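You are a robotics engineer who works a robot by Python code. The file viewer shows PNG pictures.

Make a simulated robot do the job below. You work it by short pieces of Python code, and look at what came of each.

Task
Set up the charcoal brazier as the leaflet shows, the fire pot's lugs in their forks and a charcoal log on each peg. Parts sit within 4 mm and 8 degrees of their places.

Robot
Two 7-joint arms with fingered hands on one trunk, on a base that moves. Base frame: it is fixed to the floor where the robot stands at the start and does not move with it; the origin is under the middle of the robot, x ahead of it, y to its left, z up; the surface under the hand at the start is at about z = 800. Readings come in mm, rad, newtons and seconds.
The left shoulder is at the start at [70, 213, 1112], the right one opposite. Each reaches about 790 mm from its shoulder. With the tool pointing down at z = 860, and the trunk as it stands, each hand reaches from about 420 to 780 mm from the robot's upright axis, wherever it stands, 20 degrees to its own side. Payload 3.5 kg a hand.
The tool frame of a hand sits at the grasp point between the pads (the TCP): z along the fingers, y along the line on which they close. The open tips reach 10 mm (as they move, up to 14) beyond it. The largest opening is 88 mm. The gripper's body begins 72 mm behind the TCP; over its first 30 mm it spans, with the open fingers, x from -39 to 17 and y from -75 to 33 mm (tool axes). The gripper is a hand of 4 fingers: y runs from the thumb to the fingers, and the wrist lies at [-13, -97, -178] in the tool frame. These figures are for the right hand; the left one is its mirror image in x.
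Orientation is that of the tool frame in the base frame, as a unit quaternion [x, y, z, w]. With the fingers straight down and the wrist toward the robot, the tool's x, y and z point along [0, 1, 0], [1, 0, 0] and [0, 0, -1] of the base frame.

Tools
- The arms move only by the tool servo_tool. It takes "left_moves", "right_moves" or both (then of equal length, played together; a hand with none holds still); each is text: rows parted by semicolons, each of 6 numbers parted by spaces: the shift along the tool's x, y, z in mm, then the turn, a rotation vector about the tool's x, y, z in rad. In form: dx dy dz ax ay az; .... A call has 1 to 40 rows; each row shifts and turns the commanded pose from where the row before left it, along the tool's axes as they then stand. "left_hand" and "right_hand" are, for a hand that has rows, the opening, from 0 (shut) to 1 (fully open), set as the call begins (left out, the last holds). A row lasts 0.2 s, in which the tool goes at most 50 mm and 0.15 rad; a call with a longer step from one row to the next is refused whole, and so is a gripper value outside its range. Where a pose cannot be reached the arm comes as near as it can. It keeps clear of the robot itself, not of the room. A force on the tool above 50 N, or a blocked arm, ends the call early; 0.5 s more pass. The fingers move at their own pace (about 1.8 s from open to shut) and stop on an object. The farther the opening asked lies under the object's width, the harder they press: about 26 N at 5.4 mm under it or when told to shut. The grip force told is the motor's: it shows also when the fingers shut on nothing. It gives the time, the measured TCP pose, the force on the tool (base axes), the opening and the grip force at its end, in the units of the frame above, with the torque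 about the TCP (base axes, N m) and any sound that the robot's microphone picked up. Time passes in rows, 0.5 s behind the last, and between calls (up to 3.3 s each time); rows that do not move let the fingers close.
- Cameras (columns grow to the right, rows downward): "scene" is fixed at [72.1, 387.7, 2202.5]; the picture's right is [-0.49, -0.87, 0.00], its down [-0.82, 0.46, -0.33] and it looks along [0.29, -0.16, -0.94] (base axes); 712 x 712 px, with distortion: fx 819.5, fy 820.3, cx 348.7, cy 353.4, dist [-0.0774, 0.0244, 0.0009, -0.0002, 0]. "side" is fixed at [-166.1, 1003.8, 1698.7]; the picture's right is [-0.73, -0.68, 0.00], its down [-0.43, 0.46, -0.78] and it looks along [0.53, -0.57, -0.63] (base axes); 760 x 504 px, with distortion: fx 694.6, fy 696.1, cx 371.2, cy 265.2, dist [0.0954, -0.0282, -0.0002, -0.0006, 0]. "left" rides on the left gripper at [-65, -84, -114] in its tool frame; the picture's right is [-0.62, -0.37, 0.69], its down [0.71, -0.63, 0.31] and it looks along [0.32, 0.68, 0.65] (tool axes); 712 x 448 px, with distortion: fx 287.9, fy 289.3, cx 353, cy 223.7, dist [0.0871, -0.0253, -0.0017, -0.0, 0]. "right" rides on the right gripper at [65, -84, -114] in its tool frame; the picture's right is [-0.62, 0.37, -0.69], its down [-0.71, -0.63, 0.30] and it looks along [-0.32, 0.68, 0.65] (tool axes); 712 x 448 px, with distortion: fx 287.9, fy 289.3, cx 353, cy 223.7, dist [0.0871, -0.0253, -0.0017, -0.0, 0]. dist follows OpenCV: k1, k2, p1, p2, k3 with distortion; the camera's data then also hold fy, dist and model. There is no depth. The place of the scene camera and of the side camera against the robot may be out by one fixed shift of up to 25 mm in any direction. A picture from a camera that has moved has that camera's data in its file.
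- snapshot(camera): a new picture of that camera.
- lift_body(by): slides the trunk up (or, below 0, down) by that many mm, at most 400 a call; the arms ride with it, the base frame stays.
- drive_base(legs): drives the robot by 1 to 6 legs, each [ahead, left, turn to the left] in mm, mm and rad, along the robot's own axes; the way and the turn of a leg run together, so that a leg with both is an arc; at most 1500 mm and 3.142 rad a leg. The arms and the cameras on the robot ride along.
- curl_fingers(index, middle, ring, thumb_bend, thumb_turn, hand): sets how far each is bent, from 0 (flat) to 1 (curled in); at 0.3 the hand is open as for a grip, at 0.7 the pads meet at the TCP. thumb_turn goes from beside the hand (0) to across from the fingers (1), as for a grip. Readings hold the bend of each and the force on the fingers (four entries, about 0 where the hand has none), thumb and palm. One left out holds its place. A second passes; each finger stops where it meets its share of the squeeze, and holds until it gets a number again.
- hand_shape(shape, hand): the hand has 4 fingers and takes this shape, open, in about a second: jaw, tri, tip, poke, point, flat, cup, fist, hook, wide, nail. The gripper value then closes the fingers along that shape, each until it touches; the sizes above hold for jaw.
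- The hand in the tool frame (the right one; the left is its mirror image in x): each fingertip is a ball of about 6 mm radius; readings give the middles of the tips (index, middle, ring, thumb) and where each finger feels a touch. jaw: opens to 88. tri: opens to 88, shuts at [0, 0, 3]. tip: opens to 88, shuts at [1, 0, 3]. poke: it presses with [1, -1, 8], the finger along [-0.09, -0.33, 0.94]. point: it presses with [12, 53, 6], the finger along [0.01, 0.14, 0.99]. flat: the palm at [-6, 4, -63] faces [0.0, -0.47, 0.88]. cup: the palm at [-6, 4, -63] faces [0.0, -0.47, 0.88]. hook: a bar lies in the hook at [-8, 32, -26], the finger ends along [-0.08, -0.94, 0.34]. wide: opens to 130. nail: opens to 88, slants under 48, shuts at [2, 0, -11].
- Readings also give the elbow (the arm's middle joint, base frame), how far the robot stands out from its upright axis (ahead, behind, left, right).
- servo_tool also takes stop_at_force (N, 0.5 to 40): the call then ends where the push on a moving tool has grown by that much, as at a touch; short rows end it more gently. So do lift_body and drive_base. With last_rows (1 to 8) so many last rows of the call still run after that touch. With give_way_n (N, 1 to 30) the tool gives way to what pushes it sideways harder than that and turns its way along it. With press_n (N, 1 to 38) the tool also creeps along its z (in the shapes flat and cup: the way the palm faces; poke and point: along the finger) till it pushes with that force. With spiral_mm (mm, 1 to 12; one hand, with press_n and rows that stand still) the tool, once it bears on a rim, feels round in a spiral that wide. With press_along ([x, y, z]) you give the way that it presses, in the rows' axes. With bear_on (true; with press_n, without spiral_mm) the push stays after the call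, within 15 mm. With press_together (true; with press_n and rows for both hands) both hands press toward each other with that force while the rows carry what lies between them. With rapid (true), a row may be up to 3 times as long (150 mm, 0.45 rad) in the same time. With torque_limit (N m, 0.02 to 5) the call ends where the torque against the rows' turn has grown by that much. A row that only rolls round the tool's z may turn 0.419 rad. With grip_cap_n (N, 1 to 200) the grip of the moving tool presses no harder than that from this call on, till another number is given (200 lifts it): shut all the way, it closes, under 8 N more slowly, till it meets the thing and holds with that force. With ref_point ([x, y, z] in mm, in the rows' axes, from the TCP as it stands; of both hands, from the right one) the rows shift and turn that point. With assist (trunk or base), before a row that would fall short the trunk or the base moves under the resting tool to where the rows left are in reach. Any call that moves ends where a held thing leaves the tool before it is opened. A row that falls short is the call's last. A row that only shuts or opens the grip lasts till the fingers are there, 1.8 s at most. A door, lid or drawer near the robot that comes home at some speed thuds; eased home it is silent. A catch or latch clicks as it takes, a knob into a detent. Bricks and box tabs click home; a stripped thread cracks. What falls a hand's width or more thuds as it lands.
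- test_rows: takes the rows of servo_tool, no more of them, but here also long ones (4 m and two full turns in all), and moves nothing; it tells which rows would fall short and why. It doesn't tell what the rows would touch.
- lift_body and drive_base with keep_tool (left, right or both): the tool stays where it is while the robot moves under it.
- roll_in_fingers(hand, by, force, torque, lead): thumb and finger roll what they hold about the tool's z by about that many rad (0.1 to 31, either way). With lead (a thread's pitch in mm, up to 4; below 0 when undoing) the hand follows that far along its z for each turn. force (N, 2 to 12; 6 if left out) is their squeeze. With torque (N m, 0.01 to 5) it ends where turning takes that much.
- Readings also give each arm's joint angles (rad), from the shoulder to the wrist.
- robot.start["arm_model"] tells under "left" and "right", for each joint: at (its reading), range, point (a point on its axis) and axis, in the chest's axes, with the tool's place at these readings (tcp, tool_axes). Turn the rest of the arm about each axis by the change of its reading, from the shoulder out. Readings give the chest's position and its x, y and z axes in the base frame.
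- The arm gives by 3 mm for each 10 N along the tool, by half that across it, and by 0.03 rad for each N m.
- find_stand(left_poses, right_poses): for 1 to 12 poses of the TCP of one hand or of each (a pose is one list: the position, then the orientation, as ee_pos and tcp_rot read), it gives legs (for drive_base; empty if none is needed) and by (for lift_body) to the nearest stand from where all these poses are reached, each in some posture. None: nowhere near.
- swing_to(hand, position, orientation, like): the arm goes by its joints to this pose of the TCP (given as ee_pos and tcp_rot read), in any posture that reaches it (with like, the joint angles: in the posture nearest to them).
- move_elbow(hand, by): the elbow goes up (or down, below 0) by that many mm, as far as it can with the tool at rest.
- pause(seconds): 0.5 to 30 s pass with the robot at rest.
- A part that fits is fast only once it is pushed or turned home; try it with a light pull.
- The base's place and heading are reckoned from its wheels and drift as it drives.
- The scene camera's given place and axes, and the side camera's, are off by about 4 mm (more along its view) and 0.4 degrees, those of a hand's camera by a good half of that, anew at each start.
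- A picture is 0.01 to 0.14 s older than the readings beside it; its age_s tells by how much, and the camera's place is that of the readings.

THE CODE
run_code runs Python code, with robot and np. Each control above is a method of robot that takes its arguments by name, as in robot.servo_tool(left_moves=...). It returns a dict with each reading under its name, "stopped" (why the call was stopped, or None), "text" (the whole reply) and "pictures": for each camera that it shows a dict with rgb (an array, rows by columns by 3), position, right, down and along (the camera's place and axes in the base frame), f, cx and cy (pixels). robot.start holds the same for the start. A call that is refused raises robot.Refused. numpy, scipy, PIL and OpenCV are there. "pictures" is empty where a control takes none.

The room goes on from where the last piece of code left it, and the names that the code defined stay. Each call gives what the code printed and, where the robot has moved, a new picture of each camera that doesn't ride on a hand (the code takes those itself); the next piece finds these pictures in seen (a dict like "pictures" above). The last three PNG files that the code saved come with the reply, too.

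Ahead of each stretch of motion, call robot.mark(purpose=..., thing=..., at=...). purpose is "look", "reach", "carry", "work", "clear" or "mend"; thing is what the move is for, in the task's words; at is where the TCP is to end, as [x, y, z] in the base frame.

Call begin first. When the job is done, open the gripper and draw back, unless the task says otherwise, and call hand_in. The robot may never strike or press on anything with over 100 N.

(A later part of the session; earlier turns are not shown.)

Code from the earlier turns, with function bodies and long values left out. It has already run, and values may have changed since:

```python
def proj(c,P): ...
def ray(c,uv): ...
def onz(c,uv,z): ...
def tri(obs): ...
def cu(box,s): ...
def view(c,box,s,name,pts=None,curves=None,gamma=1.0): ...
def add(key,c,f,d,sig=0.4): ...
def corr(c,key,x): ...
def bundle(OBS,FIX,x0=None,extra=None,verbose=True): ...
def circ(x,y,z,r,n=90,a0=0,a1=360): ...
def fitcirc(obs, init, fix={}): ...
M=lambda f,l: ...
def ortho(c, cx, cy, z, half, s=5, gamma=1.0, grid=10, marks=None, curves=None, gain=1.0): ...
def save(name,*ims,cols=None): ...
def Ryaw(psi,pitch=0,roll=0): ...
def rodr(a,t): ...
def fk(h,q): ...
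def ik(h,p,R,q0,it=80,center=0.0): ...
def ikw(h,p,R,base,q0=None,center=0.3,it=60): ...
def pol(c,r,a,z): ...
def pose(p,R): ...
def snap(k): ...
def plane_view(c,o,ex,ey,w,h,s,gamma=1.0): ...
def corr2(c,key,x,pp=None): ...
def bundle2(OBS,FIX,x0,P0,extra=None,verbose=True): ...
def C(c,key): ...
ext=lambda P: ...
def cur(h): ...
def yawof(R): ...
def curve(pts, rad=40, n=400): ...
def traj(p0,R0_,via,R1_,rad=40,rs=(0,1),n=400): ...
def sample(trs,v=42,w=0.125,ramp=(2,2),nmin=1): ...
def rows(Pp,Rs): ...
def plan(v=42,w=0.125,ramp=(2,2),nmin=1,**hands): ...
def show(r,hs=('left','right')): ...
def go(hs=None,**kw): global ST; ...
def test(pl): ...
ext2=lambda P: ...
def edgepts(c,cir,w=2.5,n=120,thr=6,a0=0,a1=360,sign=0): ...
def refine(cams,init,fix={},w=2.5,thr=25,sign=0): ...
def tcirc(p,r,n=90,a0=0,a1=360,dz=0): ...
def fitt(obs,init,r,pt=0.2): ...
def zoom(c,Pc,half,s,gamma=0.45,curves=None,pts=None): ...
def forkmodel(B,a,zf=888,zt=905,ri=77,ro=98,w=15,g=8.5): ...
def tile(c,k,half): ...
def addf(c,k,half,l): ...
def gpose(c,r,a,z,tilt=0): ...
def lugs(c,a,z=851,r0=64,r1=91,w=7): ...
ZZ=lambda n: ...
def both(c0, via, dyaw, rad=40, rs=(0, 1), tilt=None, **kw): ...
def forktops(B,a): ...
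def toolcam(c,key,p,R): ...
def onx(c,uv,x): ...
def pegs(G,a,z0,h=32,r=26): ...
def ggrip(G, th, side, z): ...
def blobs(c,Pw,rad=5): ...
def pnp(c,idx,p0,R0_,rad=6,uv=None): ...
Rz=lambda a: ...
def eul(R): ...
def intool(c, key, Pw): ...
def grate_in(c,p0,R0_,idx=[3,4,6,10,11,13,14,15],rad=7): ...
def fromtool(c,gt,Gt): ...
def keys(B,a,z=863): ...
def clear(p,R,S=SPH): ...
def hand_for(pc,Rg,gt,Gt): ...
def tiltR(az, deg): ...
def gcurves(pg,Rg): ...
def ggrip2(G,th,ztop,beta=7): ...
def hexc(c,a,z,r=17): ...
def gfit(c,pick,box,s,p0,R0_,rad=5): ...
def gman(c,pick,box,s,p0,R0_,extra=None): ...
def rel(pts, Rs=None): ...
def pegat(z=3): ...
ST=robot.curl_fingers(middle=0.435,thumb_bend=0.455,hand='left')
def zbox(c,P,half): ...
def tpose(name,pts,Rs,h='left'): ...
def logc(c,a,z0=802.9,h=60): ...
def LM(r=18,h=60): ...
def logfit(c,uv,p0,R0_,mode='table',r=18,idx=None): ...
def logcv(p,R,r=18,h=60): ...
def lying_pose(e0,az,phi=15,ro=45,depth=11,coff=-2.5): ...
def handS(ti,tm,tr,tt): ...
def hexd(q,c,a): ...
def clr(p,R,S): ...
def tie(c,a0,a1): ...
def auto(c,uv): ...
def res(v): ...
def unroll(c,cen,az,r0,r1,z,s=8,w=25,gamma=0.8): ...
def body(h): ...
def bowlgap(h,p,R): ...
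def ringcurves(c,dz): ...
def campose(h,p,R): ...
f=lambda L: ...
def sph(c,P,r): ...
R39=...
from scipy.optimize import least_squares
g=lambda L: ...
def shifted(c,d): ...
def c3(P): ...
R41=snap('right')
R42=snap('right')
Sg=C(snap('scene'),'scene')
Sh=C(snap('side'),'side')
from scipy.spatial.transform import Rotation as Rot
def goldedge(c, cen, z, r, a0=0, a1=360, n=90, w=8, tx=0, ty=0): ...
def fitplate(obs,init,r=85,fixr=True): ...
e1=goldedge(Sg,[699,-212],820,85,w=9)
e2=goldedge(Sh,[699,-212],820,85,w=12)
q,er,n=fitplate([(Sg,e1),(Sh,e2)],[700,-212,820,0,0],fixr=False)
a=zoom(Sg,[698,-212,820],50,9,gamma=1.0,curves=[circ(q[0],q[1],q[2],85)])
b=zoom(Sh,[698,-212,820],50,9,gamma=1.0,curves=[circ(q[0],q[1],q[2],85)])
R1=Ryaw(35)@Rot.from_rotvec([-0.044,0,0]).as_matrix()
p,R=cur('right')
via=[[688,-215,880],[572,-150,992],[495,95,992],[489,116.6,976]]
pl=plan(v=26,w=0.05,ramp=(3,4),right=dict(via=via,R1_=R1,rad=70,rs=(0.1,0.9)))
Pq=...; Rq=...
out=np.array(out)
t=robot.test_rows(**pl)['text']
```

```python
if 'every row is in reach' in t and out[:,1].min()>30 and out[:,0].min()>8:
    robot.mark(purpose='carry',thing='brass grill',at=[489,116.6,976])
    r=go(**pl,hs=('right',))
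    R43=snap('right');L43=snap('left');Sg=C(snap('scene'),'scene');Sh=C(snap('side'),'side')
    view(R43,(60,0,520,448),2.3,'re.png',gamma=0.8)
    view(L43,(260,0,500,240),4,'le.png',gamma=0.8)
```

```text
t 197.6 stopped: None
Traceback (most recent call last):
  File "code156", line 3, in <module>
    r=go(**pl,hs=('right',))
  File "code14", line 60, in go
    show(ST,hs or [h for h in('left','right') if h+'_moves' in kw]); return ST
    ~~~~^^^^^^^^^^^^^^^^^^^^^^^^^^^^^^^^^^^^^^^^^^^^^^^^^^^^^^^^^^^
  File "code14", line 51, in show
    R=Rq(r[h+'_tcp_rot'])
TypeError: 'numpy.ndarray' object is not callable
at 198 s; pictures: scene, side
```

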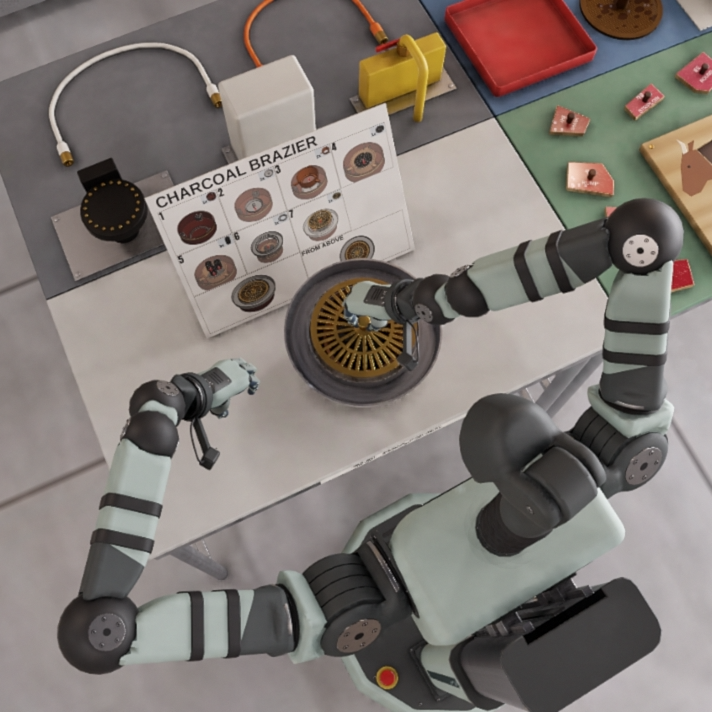

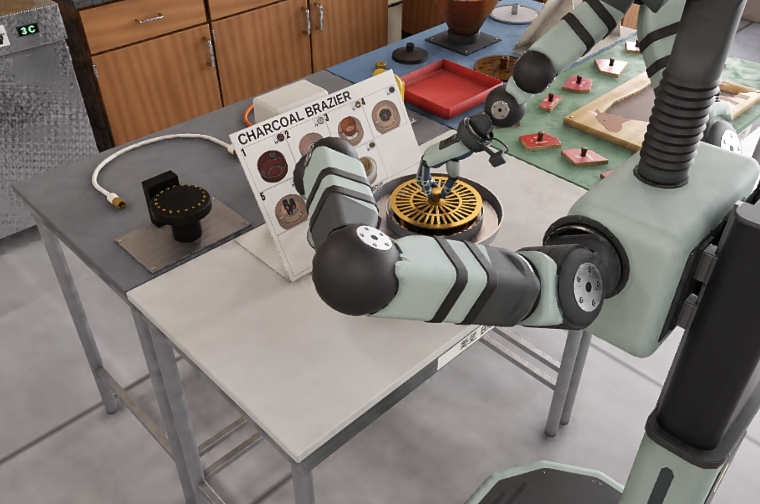

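```python
Rq=lambda qq: Rot.from_quat(qq).as_matrix()
show(ST,['right'])
R43=snap('right');L43=snap('left');Sg=C(snap('scene'),'scene');Sh=C(snap('side'),'side')
view(R43,(60,0,520,448),2.3,'re.png',gamma=0.8)
view(L43,(260,0,500,240),4,'le.png',gamma=0.8)
def grillfit(z):
    es={}
    for nm,c in (('R',R43),('L',L43),('scene',Sg),('side',Sh)):
        es[nm]=(c,goldedge(c,[489,117],z,85,w=9))
    for keys in (['R'],['L'],['scene','side']):
        qq,er,n=fitplate([es[k] for k in keys],[489,117,z,0,0])
        print(keys,qq[:3].round(1),'tilt deg',np.degrees(qq[3:5]).round(1),er.round(2),n)
    return es
es=grillfit(961.5)
```

```text
t 197.6 stopped: None
  right [488.5 118.2 974.9] yaw 35.0 z-axis [ 0.03  0.03 -1.  ] F [0.4, 0.0, -3.0] M [0.0, 0.01, 0.04] w 8.3 gf 9.3 ff [6.1, 3.4, 0.1, 0.0, 8.0, 0.1]
    tips [[4.6, 8.9, 3.3], [-8.6, 9.8, 3.0], [-22.3, 4.2, -0.3], [-0.1, -12.0, 2.1]] q [2.534, 0.333, 0.801, 2.218, 0.48, 0.119, -0.38]
  > right_touch: [[2.8, 6.1, 2.8], [-6.7, 7.1, 2.3], -, [0.2, -8.1, 1.6]]
  > right joints allow a turn about the tool's z of: [1.396, -2.967]
['R'] [489.5 119.5 960.3] tilt deg [ 0.3 -0.3] 0.23 [50]
['L'] [504.2  98.4 945.6] tilt deg [ 1.5 -3. ] 0.56 [30]
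['scene', 'side'] [486.  119.5 966.1] tilt deg [-0.6 -0.5] 0.71 [65, 58]
at 198 s; pictures: re.png, le.png
```

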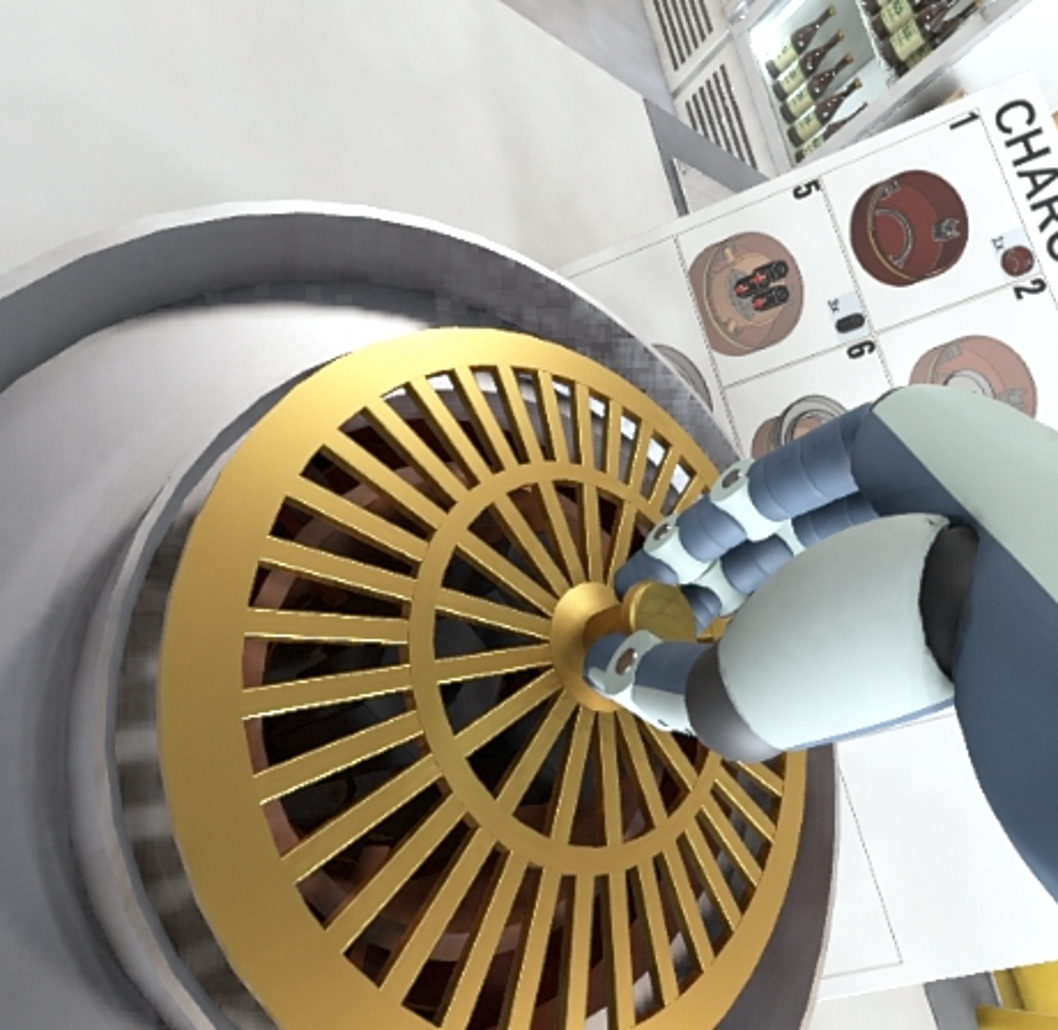

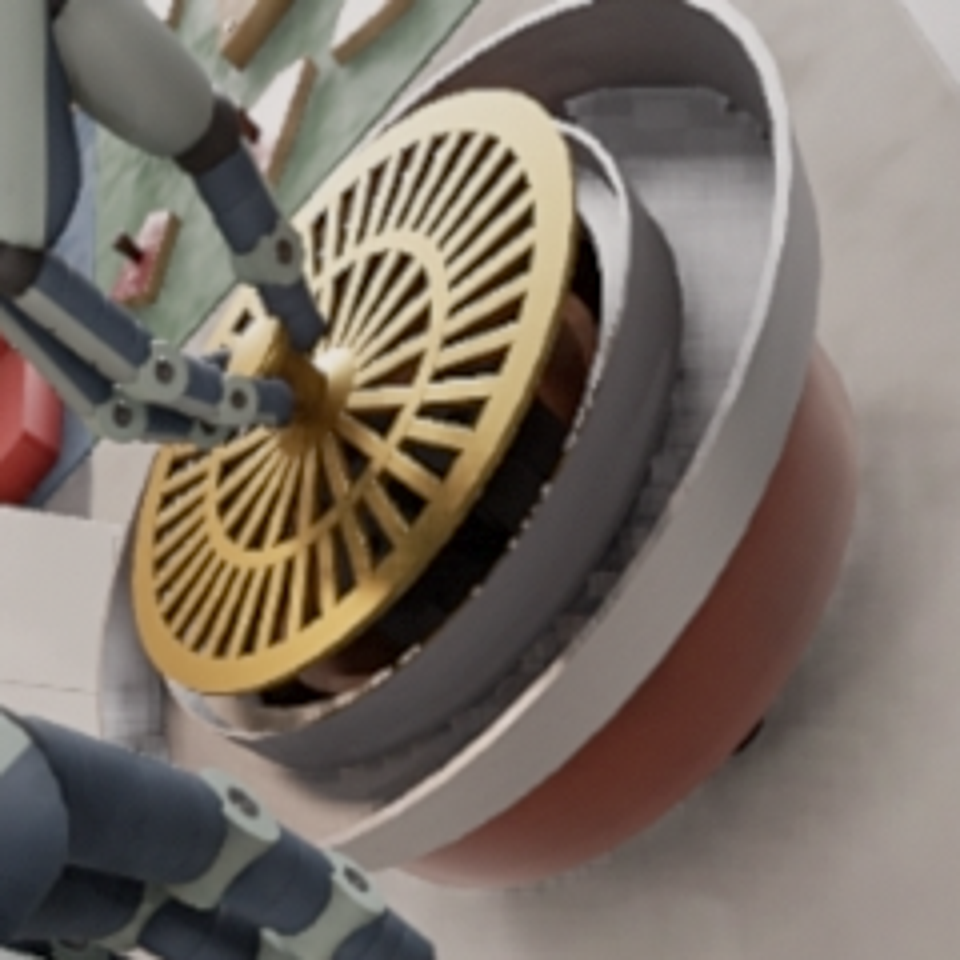

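```python
SE=np.array([489.6,117.3])
def cvs(gc,gz,rc):
    return [circ(gc[0],gc[1],gz,85),circ(gc[0],gc[1],gz-4,85),circ(rc[0],rc[1],943.5,88),circ(rc[0],rc[1],943.5,91),circ(rc[0],rc[1],941.8,125),circ(gc[0],gc[1],gz,71.5)]
print('R: ring wall',refine([(R43,20,170)],[489,117,941.8,125],fix={2:941.8,3:125},thr=15))
print('R: ring wall free z',refine([(R43,20,170)],[489,117,941.8,125],fix={3:125},thr=15))
print('L: ring wall',refine([(L43,90,300)],[489,117,941.8,125],fix={2:941.8,3:125},thr=15))
a=zoom(Sg,[489,117,955],62,8,gamma=0.7,curves=cvs(SE,960.5,SE))
b=zoom(Sh,[489,117,955],62,8,gamma=0.8,curves=cvs(SE,960.5,SE))
save('se.png',a,b)
view(L43,(260,0,500,240),4.5,'le.png',gamma=0.8,curves=cvs(SE,960.5,SE))
view(R43,(60,60,460,448),2.7,'re.png',gamma=0.8,curves=cvs([489.5,119.5],960.3,[489.5,119.5]))
```

```text
R: ring wall (array([489.33, 118.77, 941.8 , 125.  ]), np.float64(0.81), [29])
R: ring wall free z (array([490.56, 121.02, 940.05, 125.  ]), np.float64(0.8), [34])
L: ring wall (array([489.95, 117.54, 941.8 , 125.  ]), np.float64(0.61), [89])
at 198 s; pictures: se.png, le.png, re.png
```

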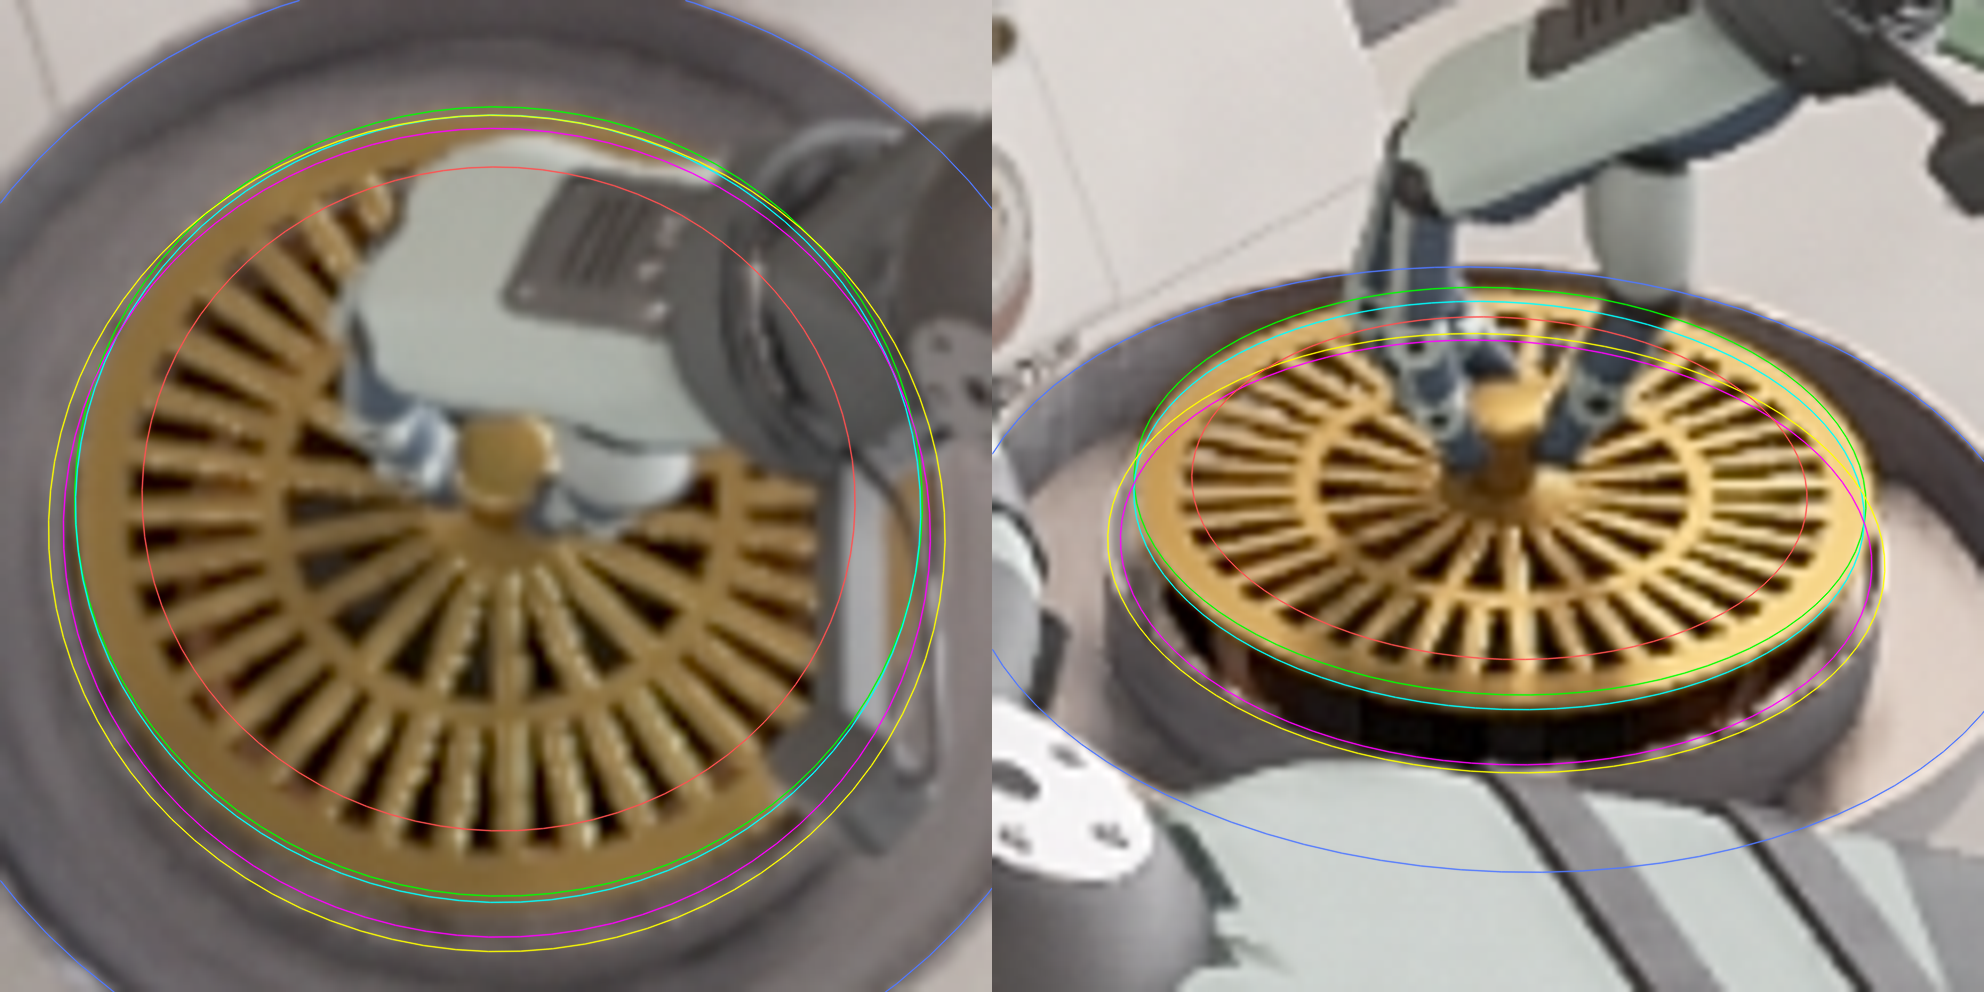

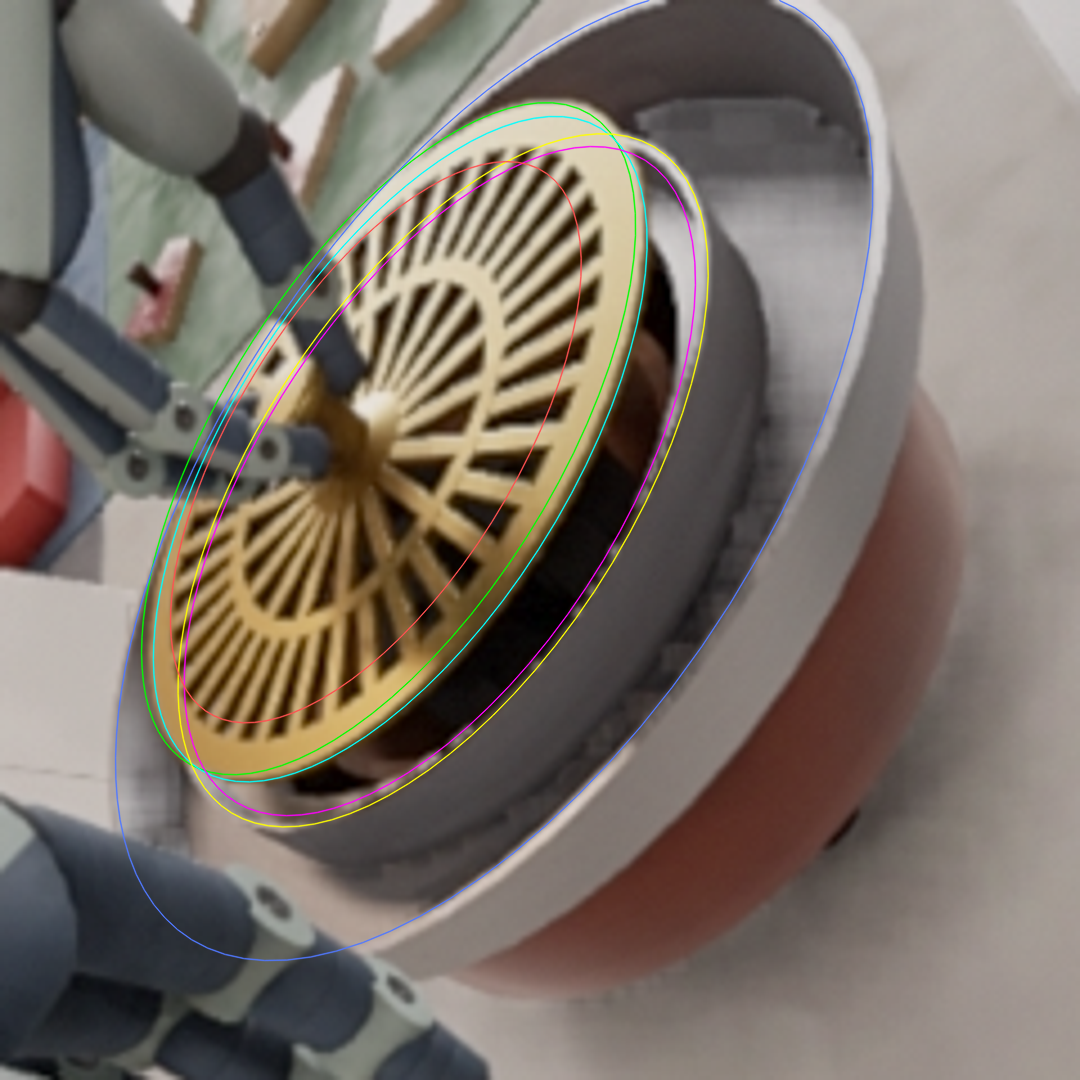

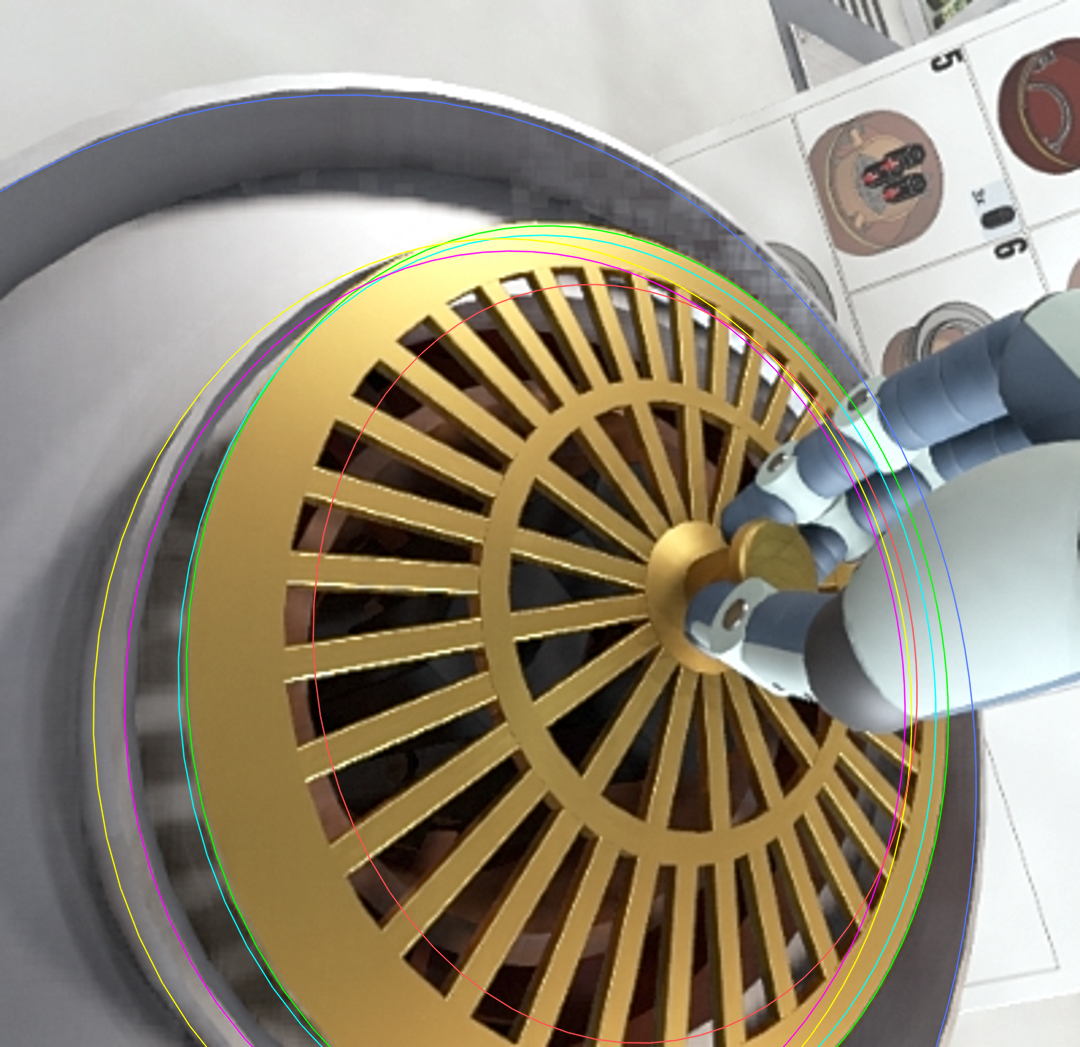

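```python
p,R=cur('right')
steps=[2,3.5,3.5,3,2,2,1.5,1.2,1.1,1.1,1.1,1.1]
dx=[0.4,0.4,0.3]+[0]*9
rw='; '.join('%.2f %.2f %.2f 0 0 0'%tuple(R.T@np.array([d,0,-s_])) for s_,d in zip(steps,dx))+'; '+ZZ(3)
robot.mark(purpose='carry',thing='brass grill',at=[489.6,118.2,954.5])
t=robot.test_rows(right_moves=rw)['text']; print(t)
if 'every row is in reach' in t:
    r=go(right_moves=rw,stop_at_force=3.5,last_rows=3,hs=('right',))
    R44=snap('right');L44=snap('left');Sg=C(snap('scene'),'scene');Sh=C(snap('side'),'side')
    view(R44,(60,60,460,448),2.7,'re.png',gamma=0.8)
    view(L44,(260,0,500,240),4.5,'le.png',gamma=0.8)
    a=zoom(Sg,[489,117,945],62,8,gamma=0.7); b=zoom(Sh,[489,117,945],62,8,gamma=0.8); save('se.png',a,b)
```

```text
every row is in reach
right fingertips at the last pose, as now bent (base frame): [[494.0, 126.0, 950.0], [503.0, 115.0, 950.0], [506.0, 100.0, 953.0], [480.0, 110.0, 950.0]]
t 201.1 stopped: None
  right [489.6 116.6 956.6] yaw 35.0 z-axis [ 0.03  0.03 -1.  ] F [-1.6, 1.4, -2.0] M [0.0, -0.01, -0.02] w 7.5 gf 10.2 ff [6.7, 3.0, 0.1, 0.0, 7.9, 0.0]
    tips [[5.2, 7.7, 3.1], [-9.1, 9.3, 2.6], [-22.3, 4.2, -0.3], [0.3, -12.1, 2.9]] q [2.485, 0.321, 0.777, 2.222, 0.461, 0.178, -0.398]
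  > left_mean force: [-0.42, -0.06, 0.16]
  > right_mean force: [-1.27, 1.28, -3.08]
  > right_touch: [[3.2, 5.8, 2.7], [-7.0, 6.7, 1.1], -, [-0.5, -8.8, 2.0]]
  > right joints allow a turn about the tool's z of: [1.222, -2.793]
  > a touch in row 12; it went on from row 13
at 201 s; pictures: scene, side, le.png, z.png, se.png
```

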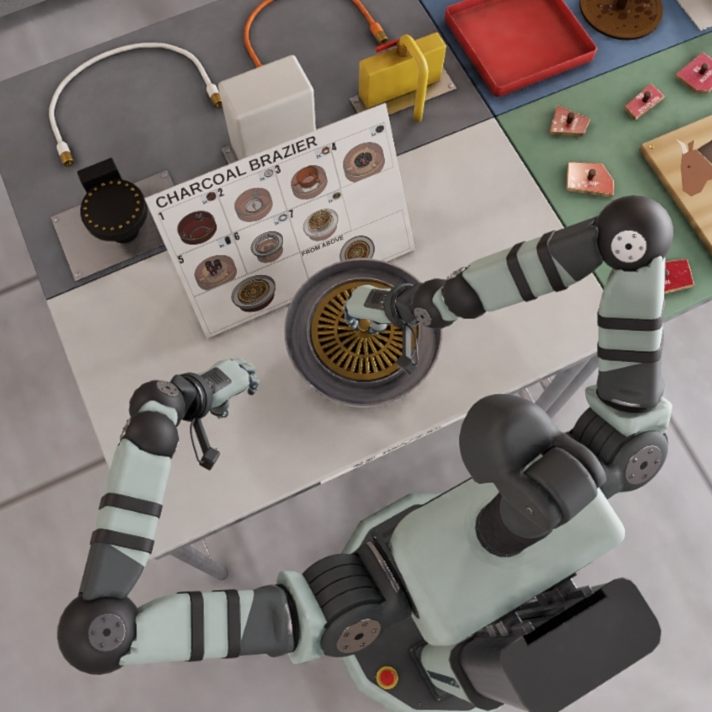

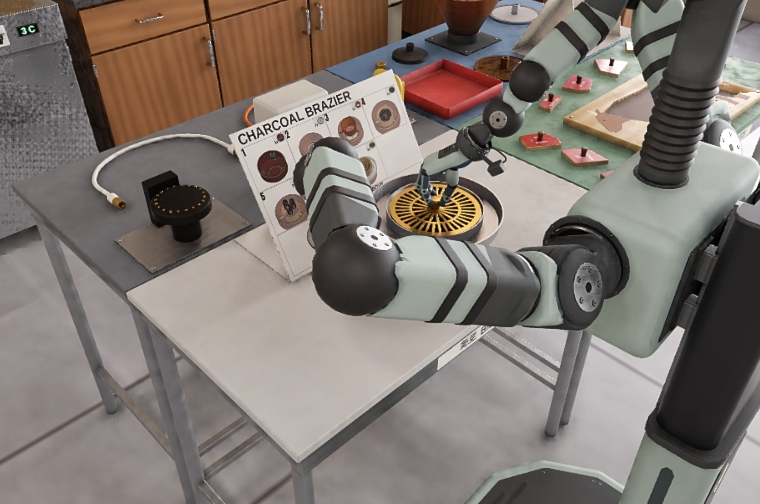

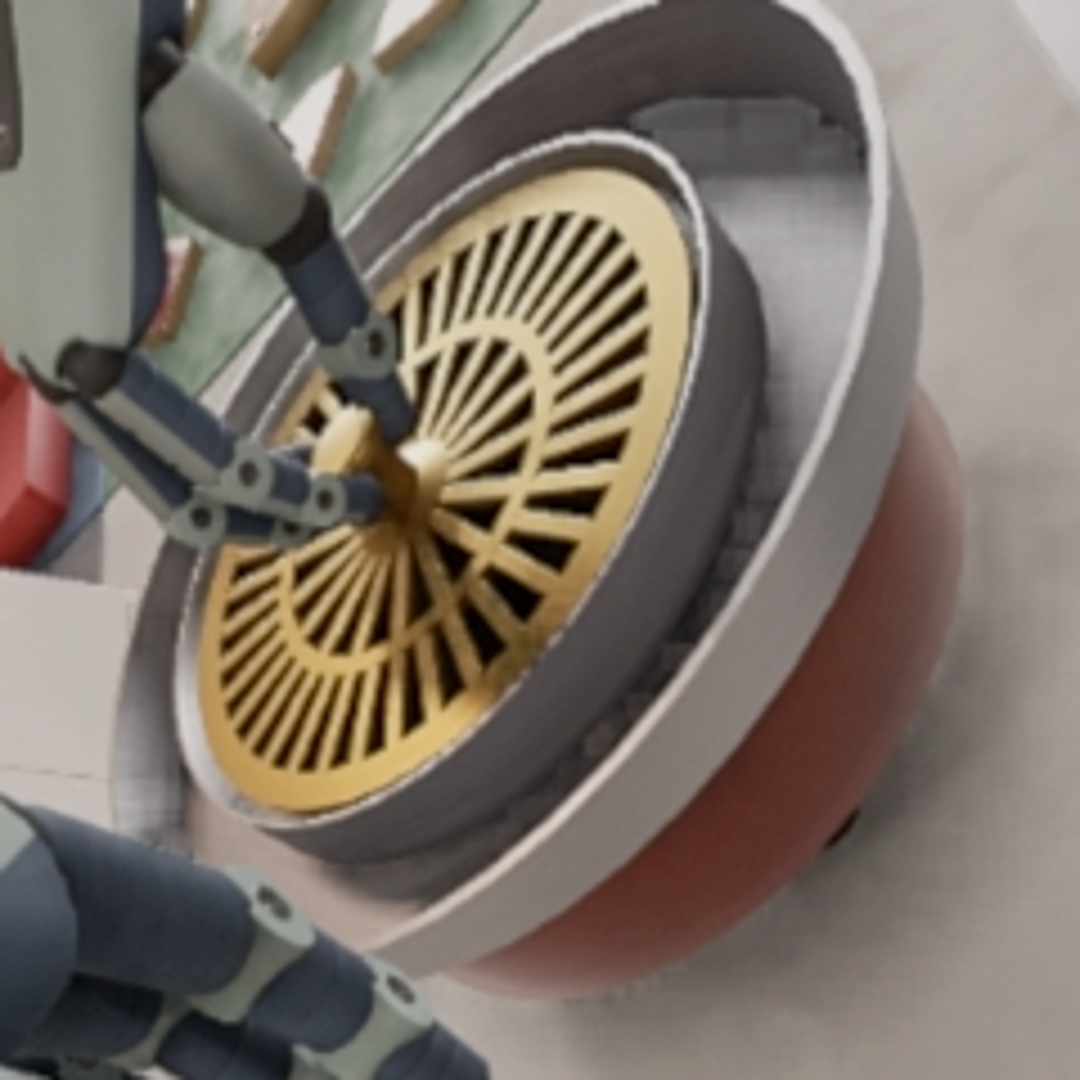

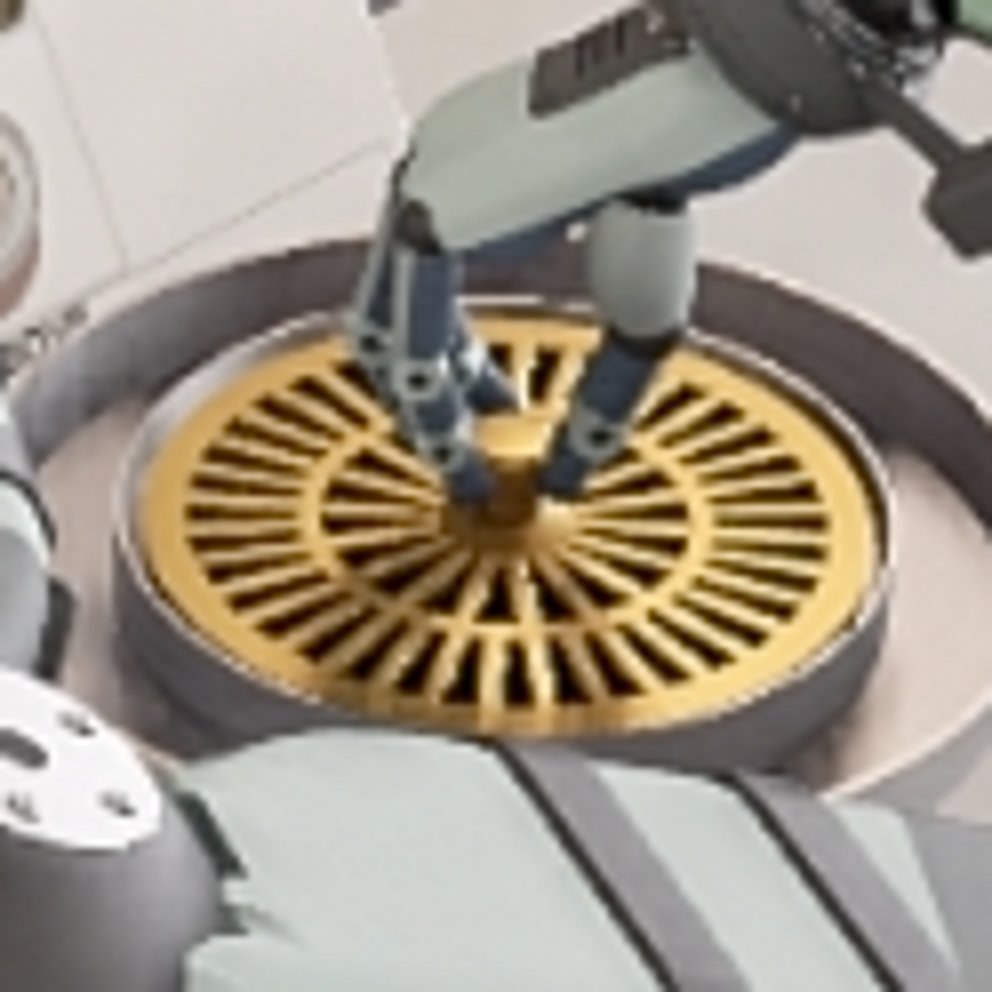

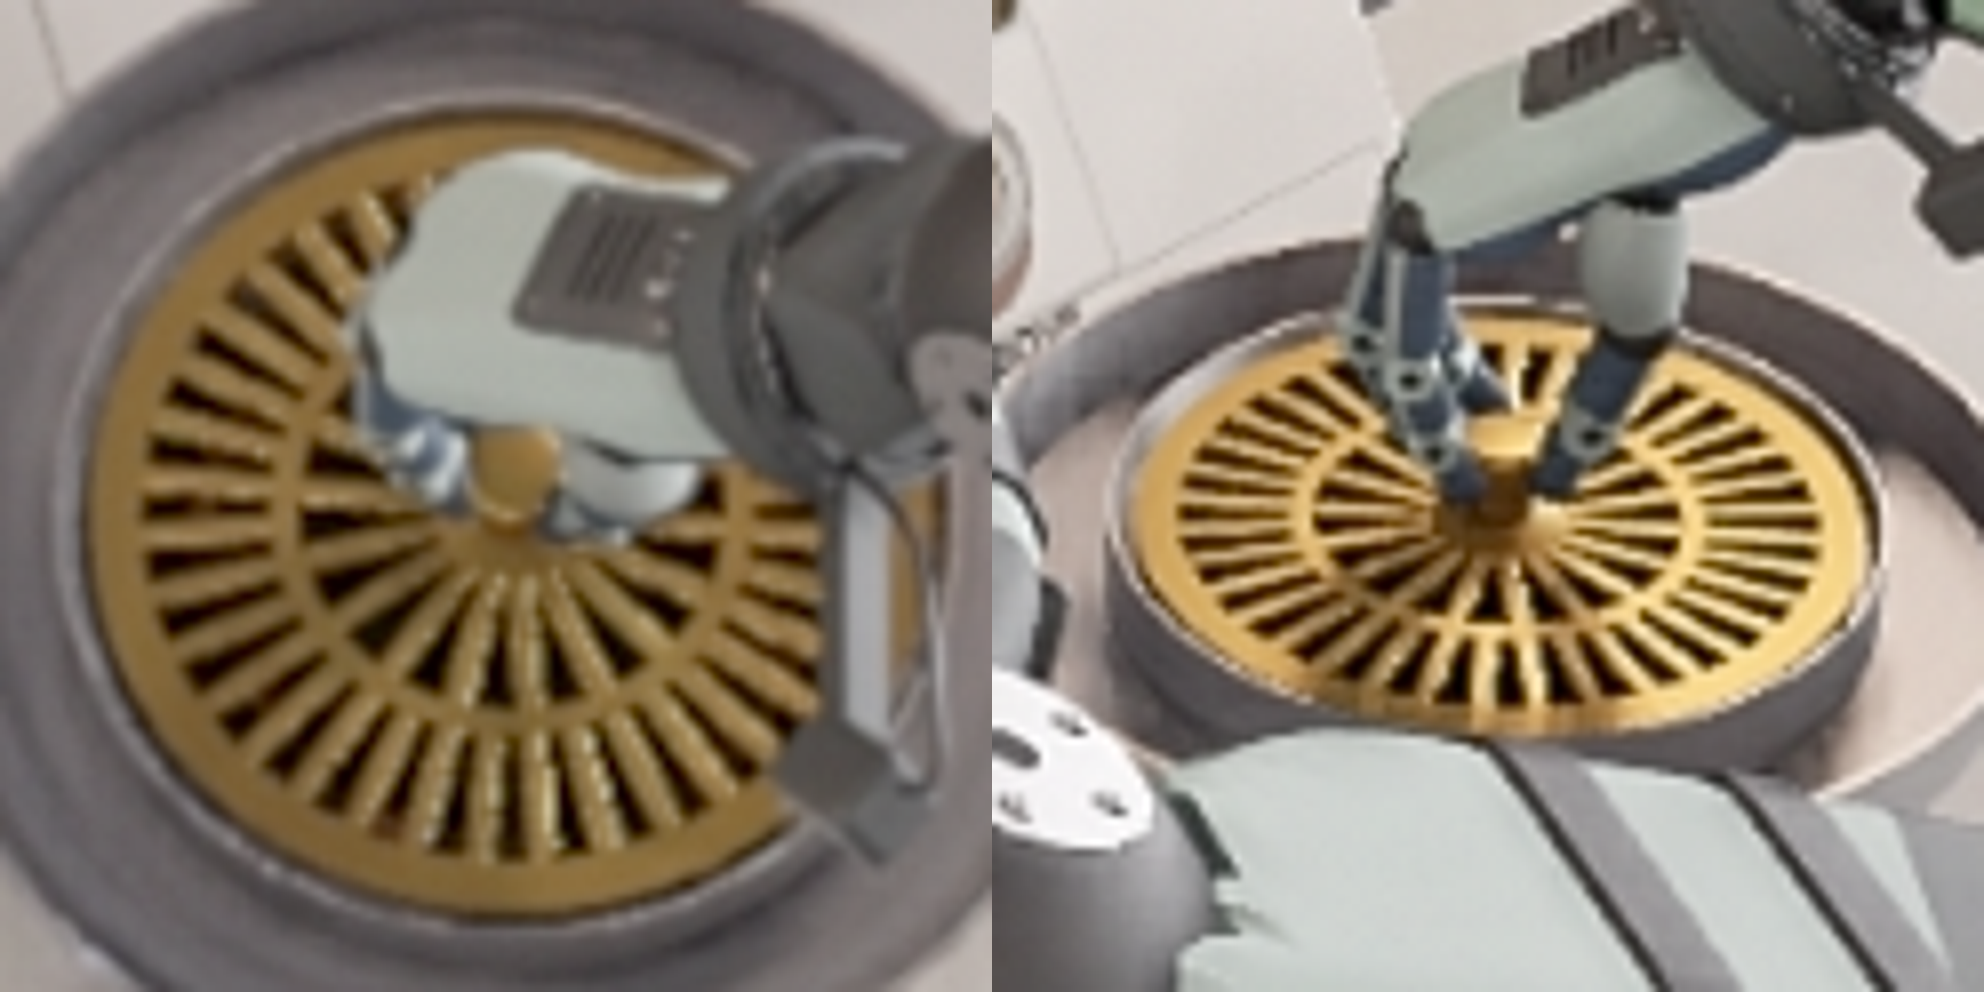

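```python
e=goldedge(R44,[489,118],942,85,w=7)
qq,er,n=fitplate([(R44,e)],[489,117,942,0,0]); print('R',qq[:3].round(1),np.degrees(qq[3:5]).round(1),er.round(2),n)
print('R: ring wall',refine([(R44,20,170)],[489,118,941.8,125],fix={2:941.8,3:125},thr=15))
print('scene grill',refine([(Sg,0,200)],[489.6,116.6,941.5,85],fix={2:941.5,3:85},thr=8))
view(R44,(60,60,460,448),2.7,'re.png',gamma=0.8)
o1=ortho(Sg,489.6,117.3,942,100,s=5,gamma=0.7,grid=1000,curves=[circ(489.6,117.3,942,85),circ(489.6,117.3,942,90)])
save('se.png',o1)
```

```text
R [488.8 118.3 942.2] [-0.8  0.2] 0.15 [45]
R: ring wall (array([496.17, 114.99, 941.8 , 125.  ]), np.float64(0.91), [44])
scene grill (array([487.45, 120.16, 941.5 ,  85.  ]), np.float64(0.64), [107])
at 201 s; pictures: re.png, se.png
```

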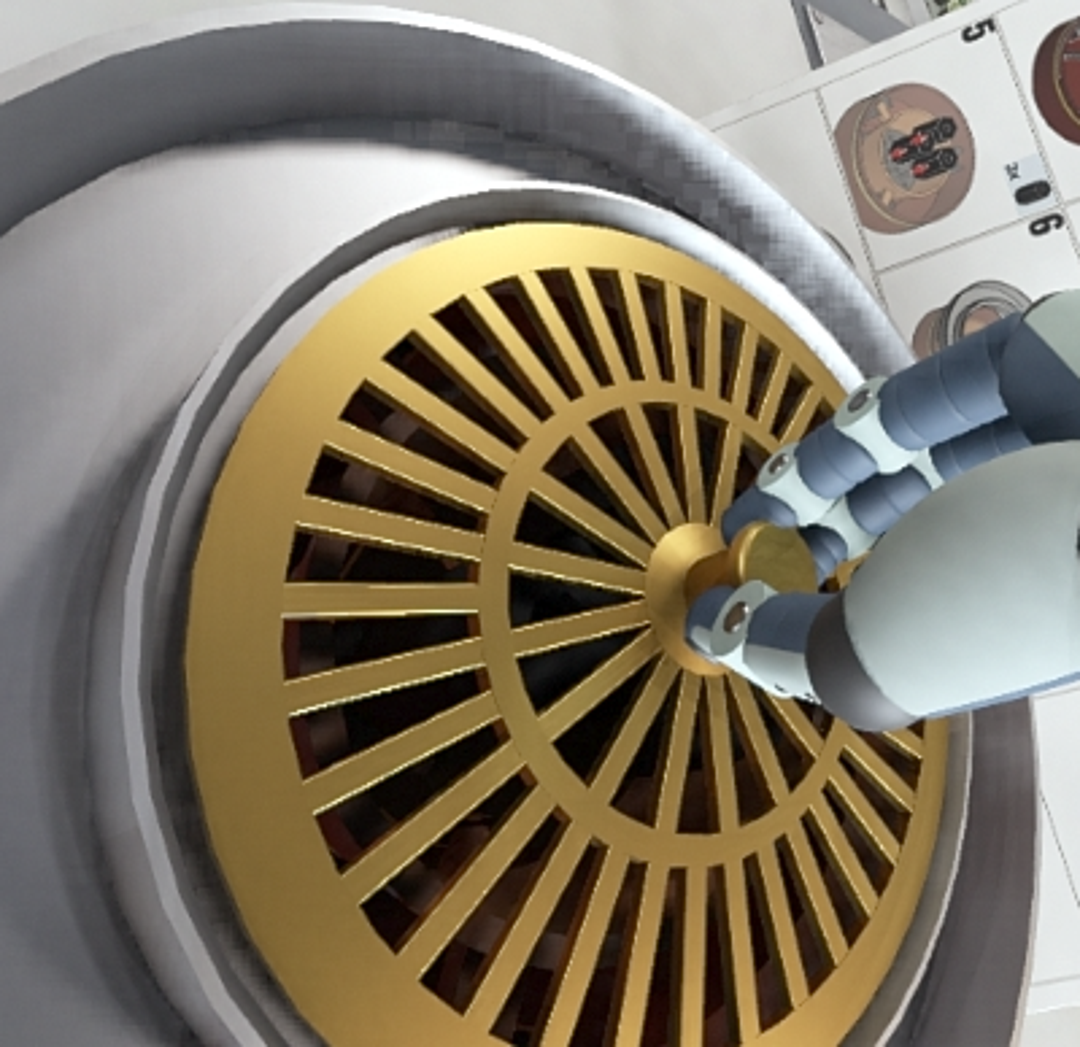

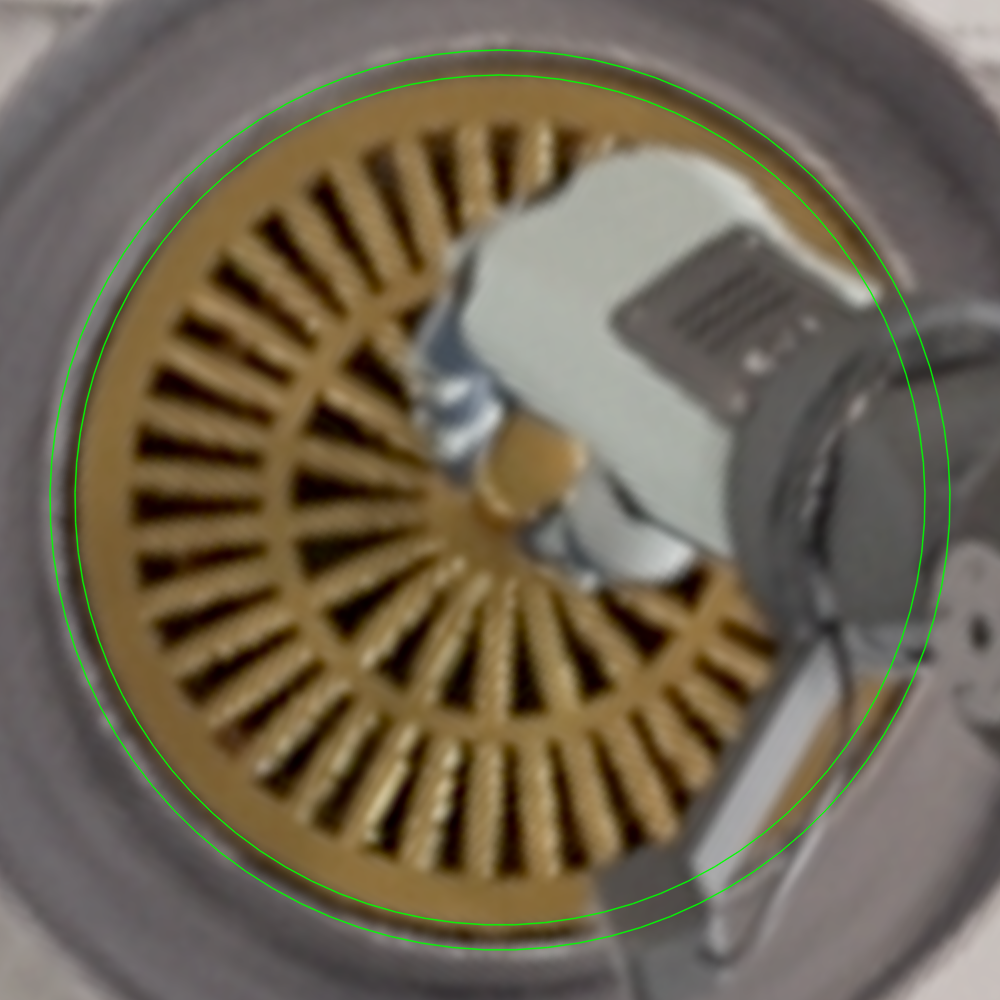

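```python
p,R=cur('right')
rw='; '.join('%.2f %.2f %.2f 0 0 0'%tuple(R.T@np.array(d)) for d in ([-0.2,0.3,-1.0],[-0.2,0.3,-0.9],[0,0,-0.7]))+'; '+ZZ(3)
robot.mark(purpose='carry',thing='brass grill',at=[489.2,117.2,954])
r=go(right_moves=rw,hs=('right',))
R45=snap('right')
e=goldedge(R45,[489,118],941,85,w=7)
qq,er,n=fitplate([(R45,e)],[489,117,941,0,0]); print('R',qq[:3].round(1),np.degrees(qq[3:5]).round(1),er.round(2),n)
view(R45,(60,60,460,448),2.7,'re.png',gamma=0.8)
```

```text
t 202.5 stopped: None
  right [489.7 117.9 955.2] yaw 35.1 z-axis [ 0.04  0.02 -1.  ] F [0.3, -1.8, 3.3] M [0.02, -0.01, -0.03] w 7.9 gf 10.1 ff [6.0, 3.7, 0.1, 0.1, 7.8, 0.0]
    tips [[5.2, 7.7, 3.1], [-9.1, 9.3, 2.6], [-22.3, 4.2, -0.3], [1.4, -12.2, 3.0]] q [2.482, 0.316, 0.778, 2.22, 0.461, 0.183, -0.396]
  > left_mean force: [0.11, 0.16, -0.14]
  > right_mean force: [0.04, -0.62, 2.33]
  > right_touch: [[2.6, 4.5, 3.4], [-7.2, 6.0, 2.9], -, [0.4, -7.9, 2.8]]
  > right joints allow a turn about the tool's z of: [1.222, -2.793]
R [489.5 118.1 943.5] [-0.8  0.2] 0.21 [47]
at 203 s; pictures: scene, side, re.png
```

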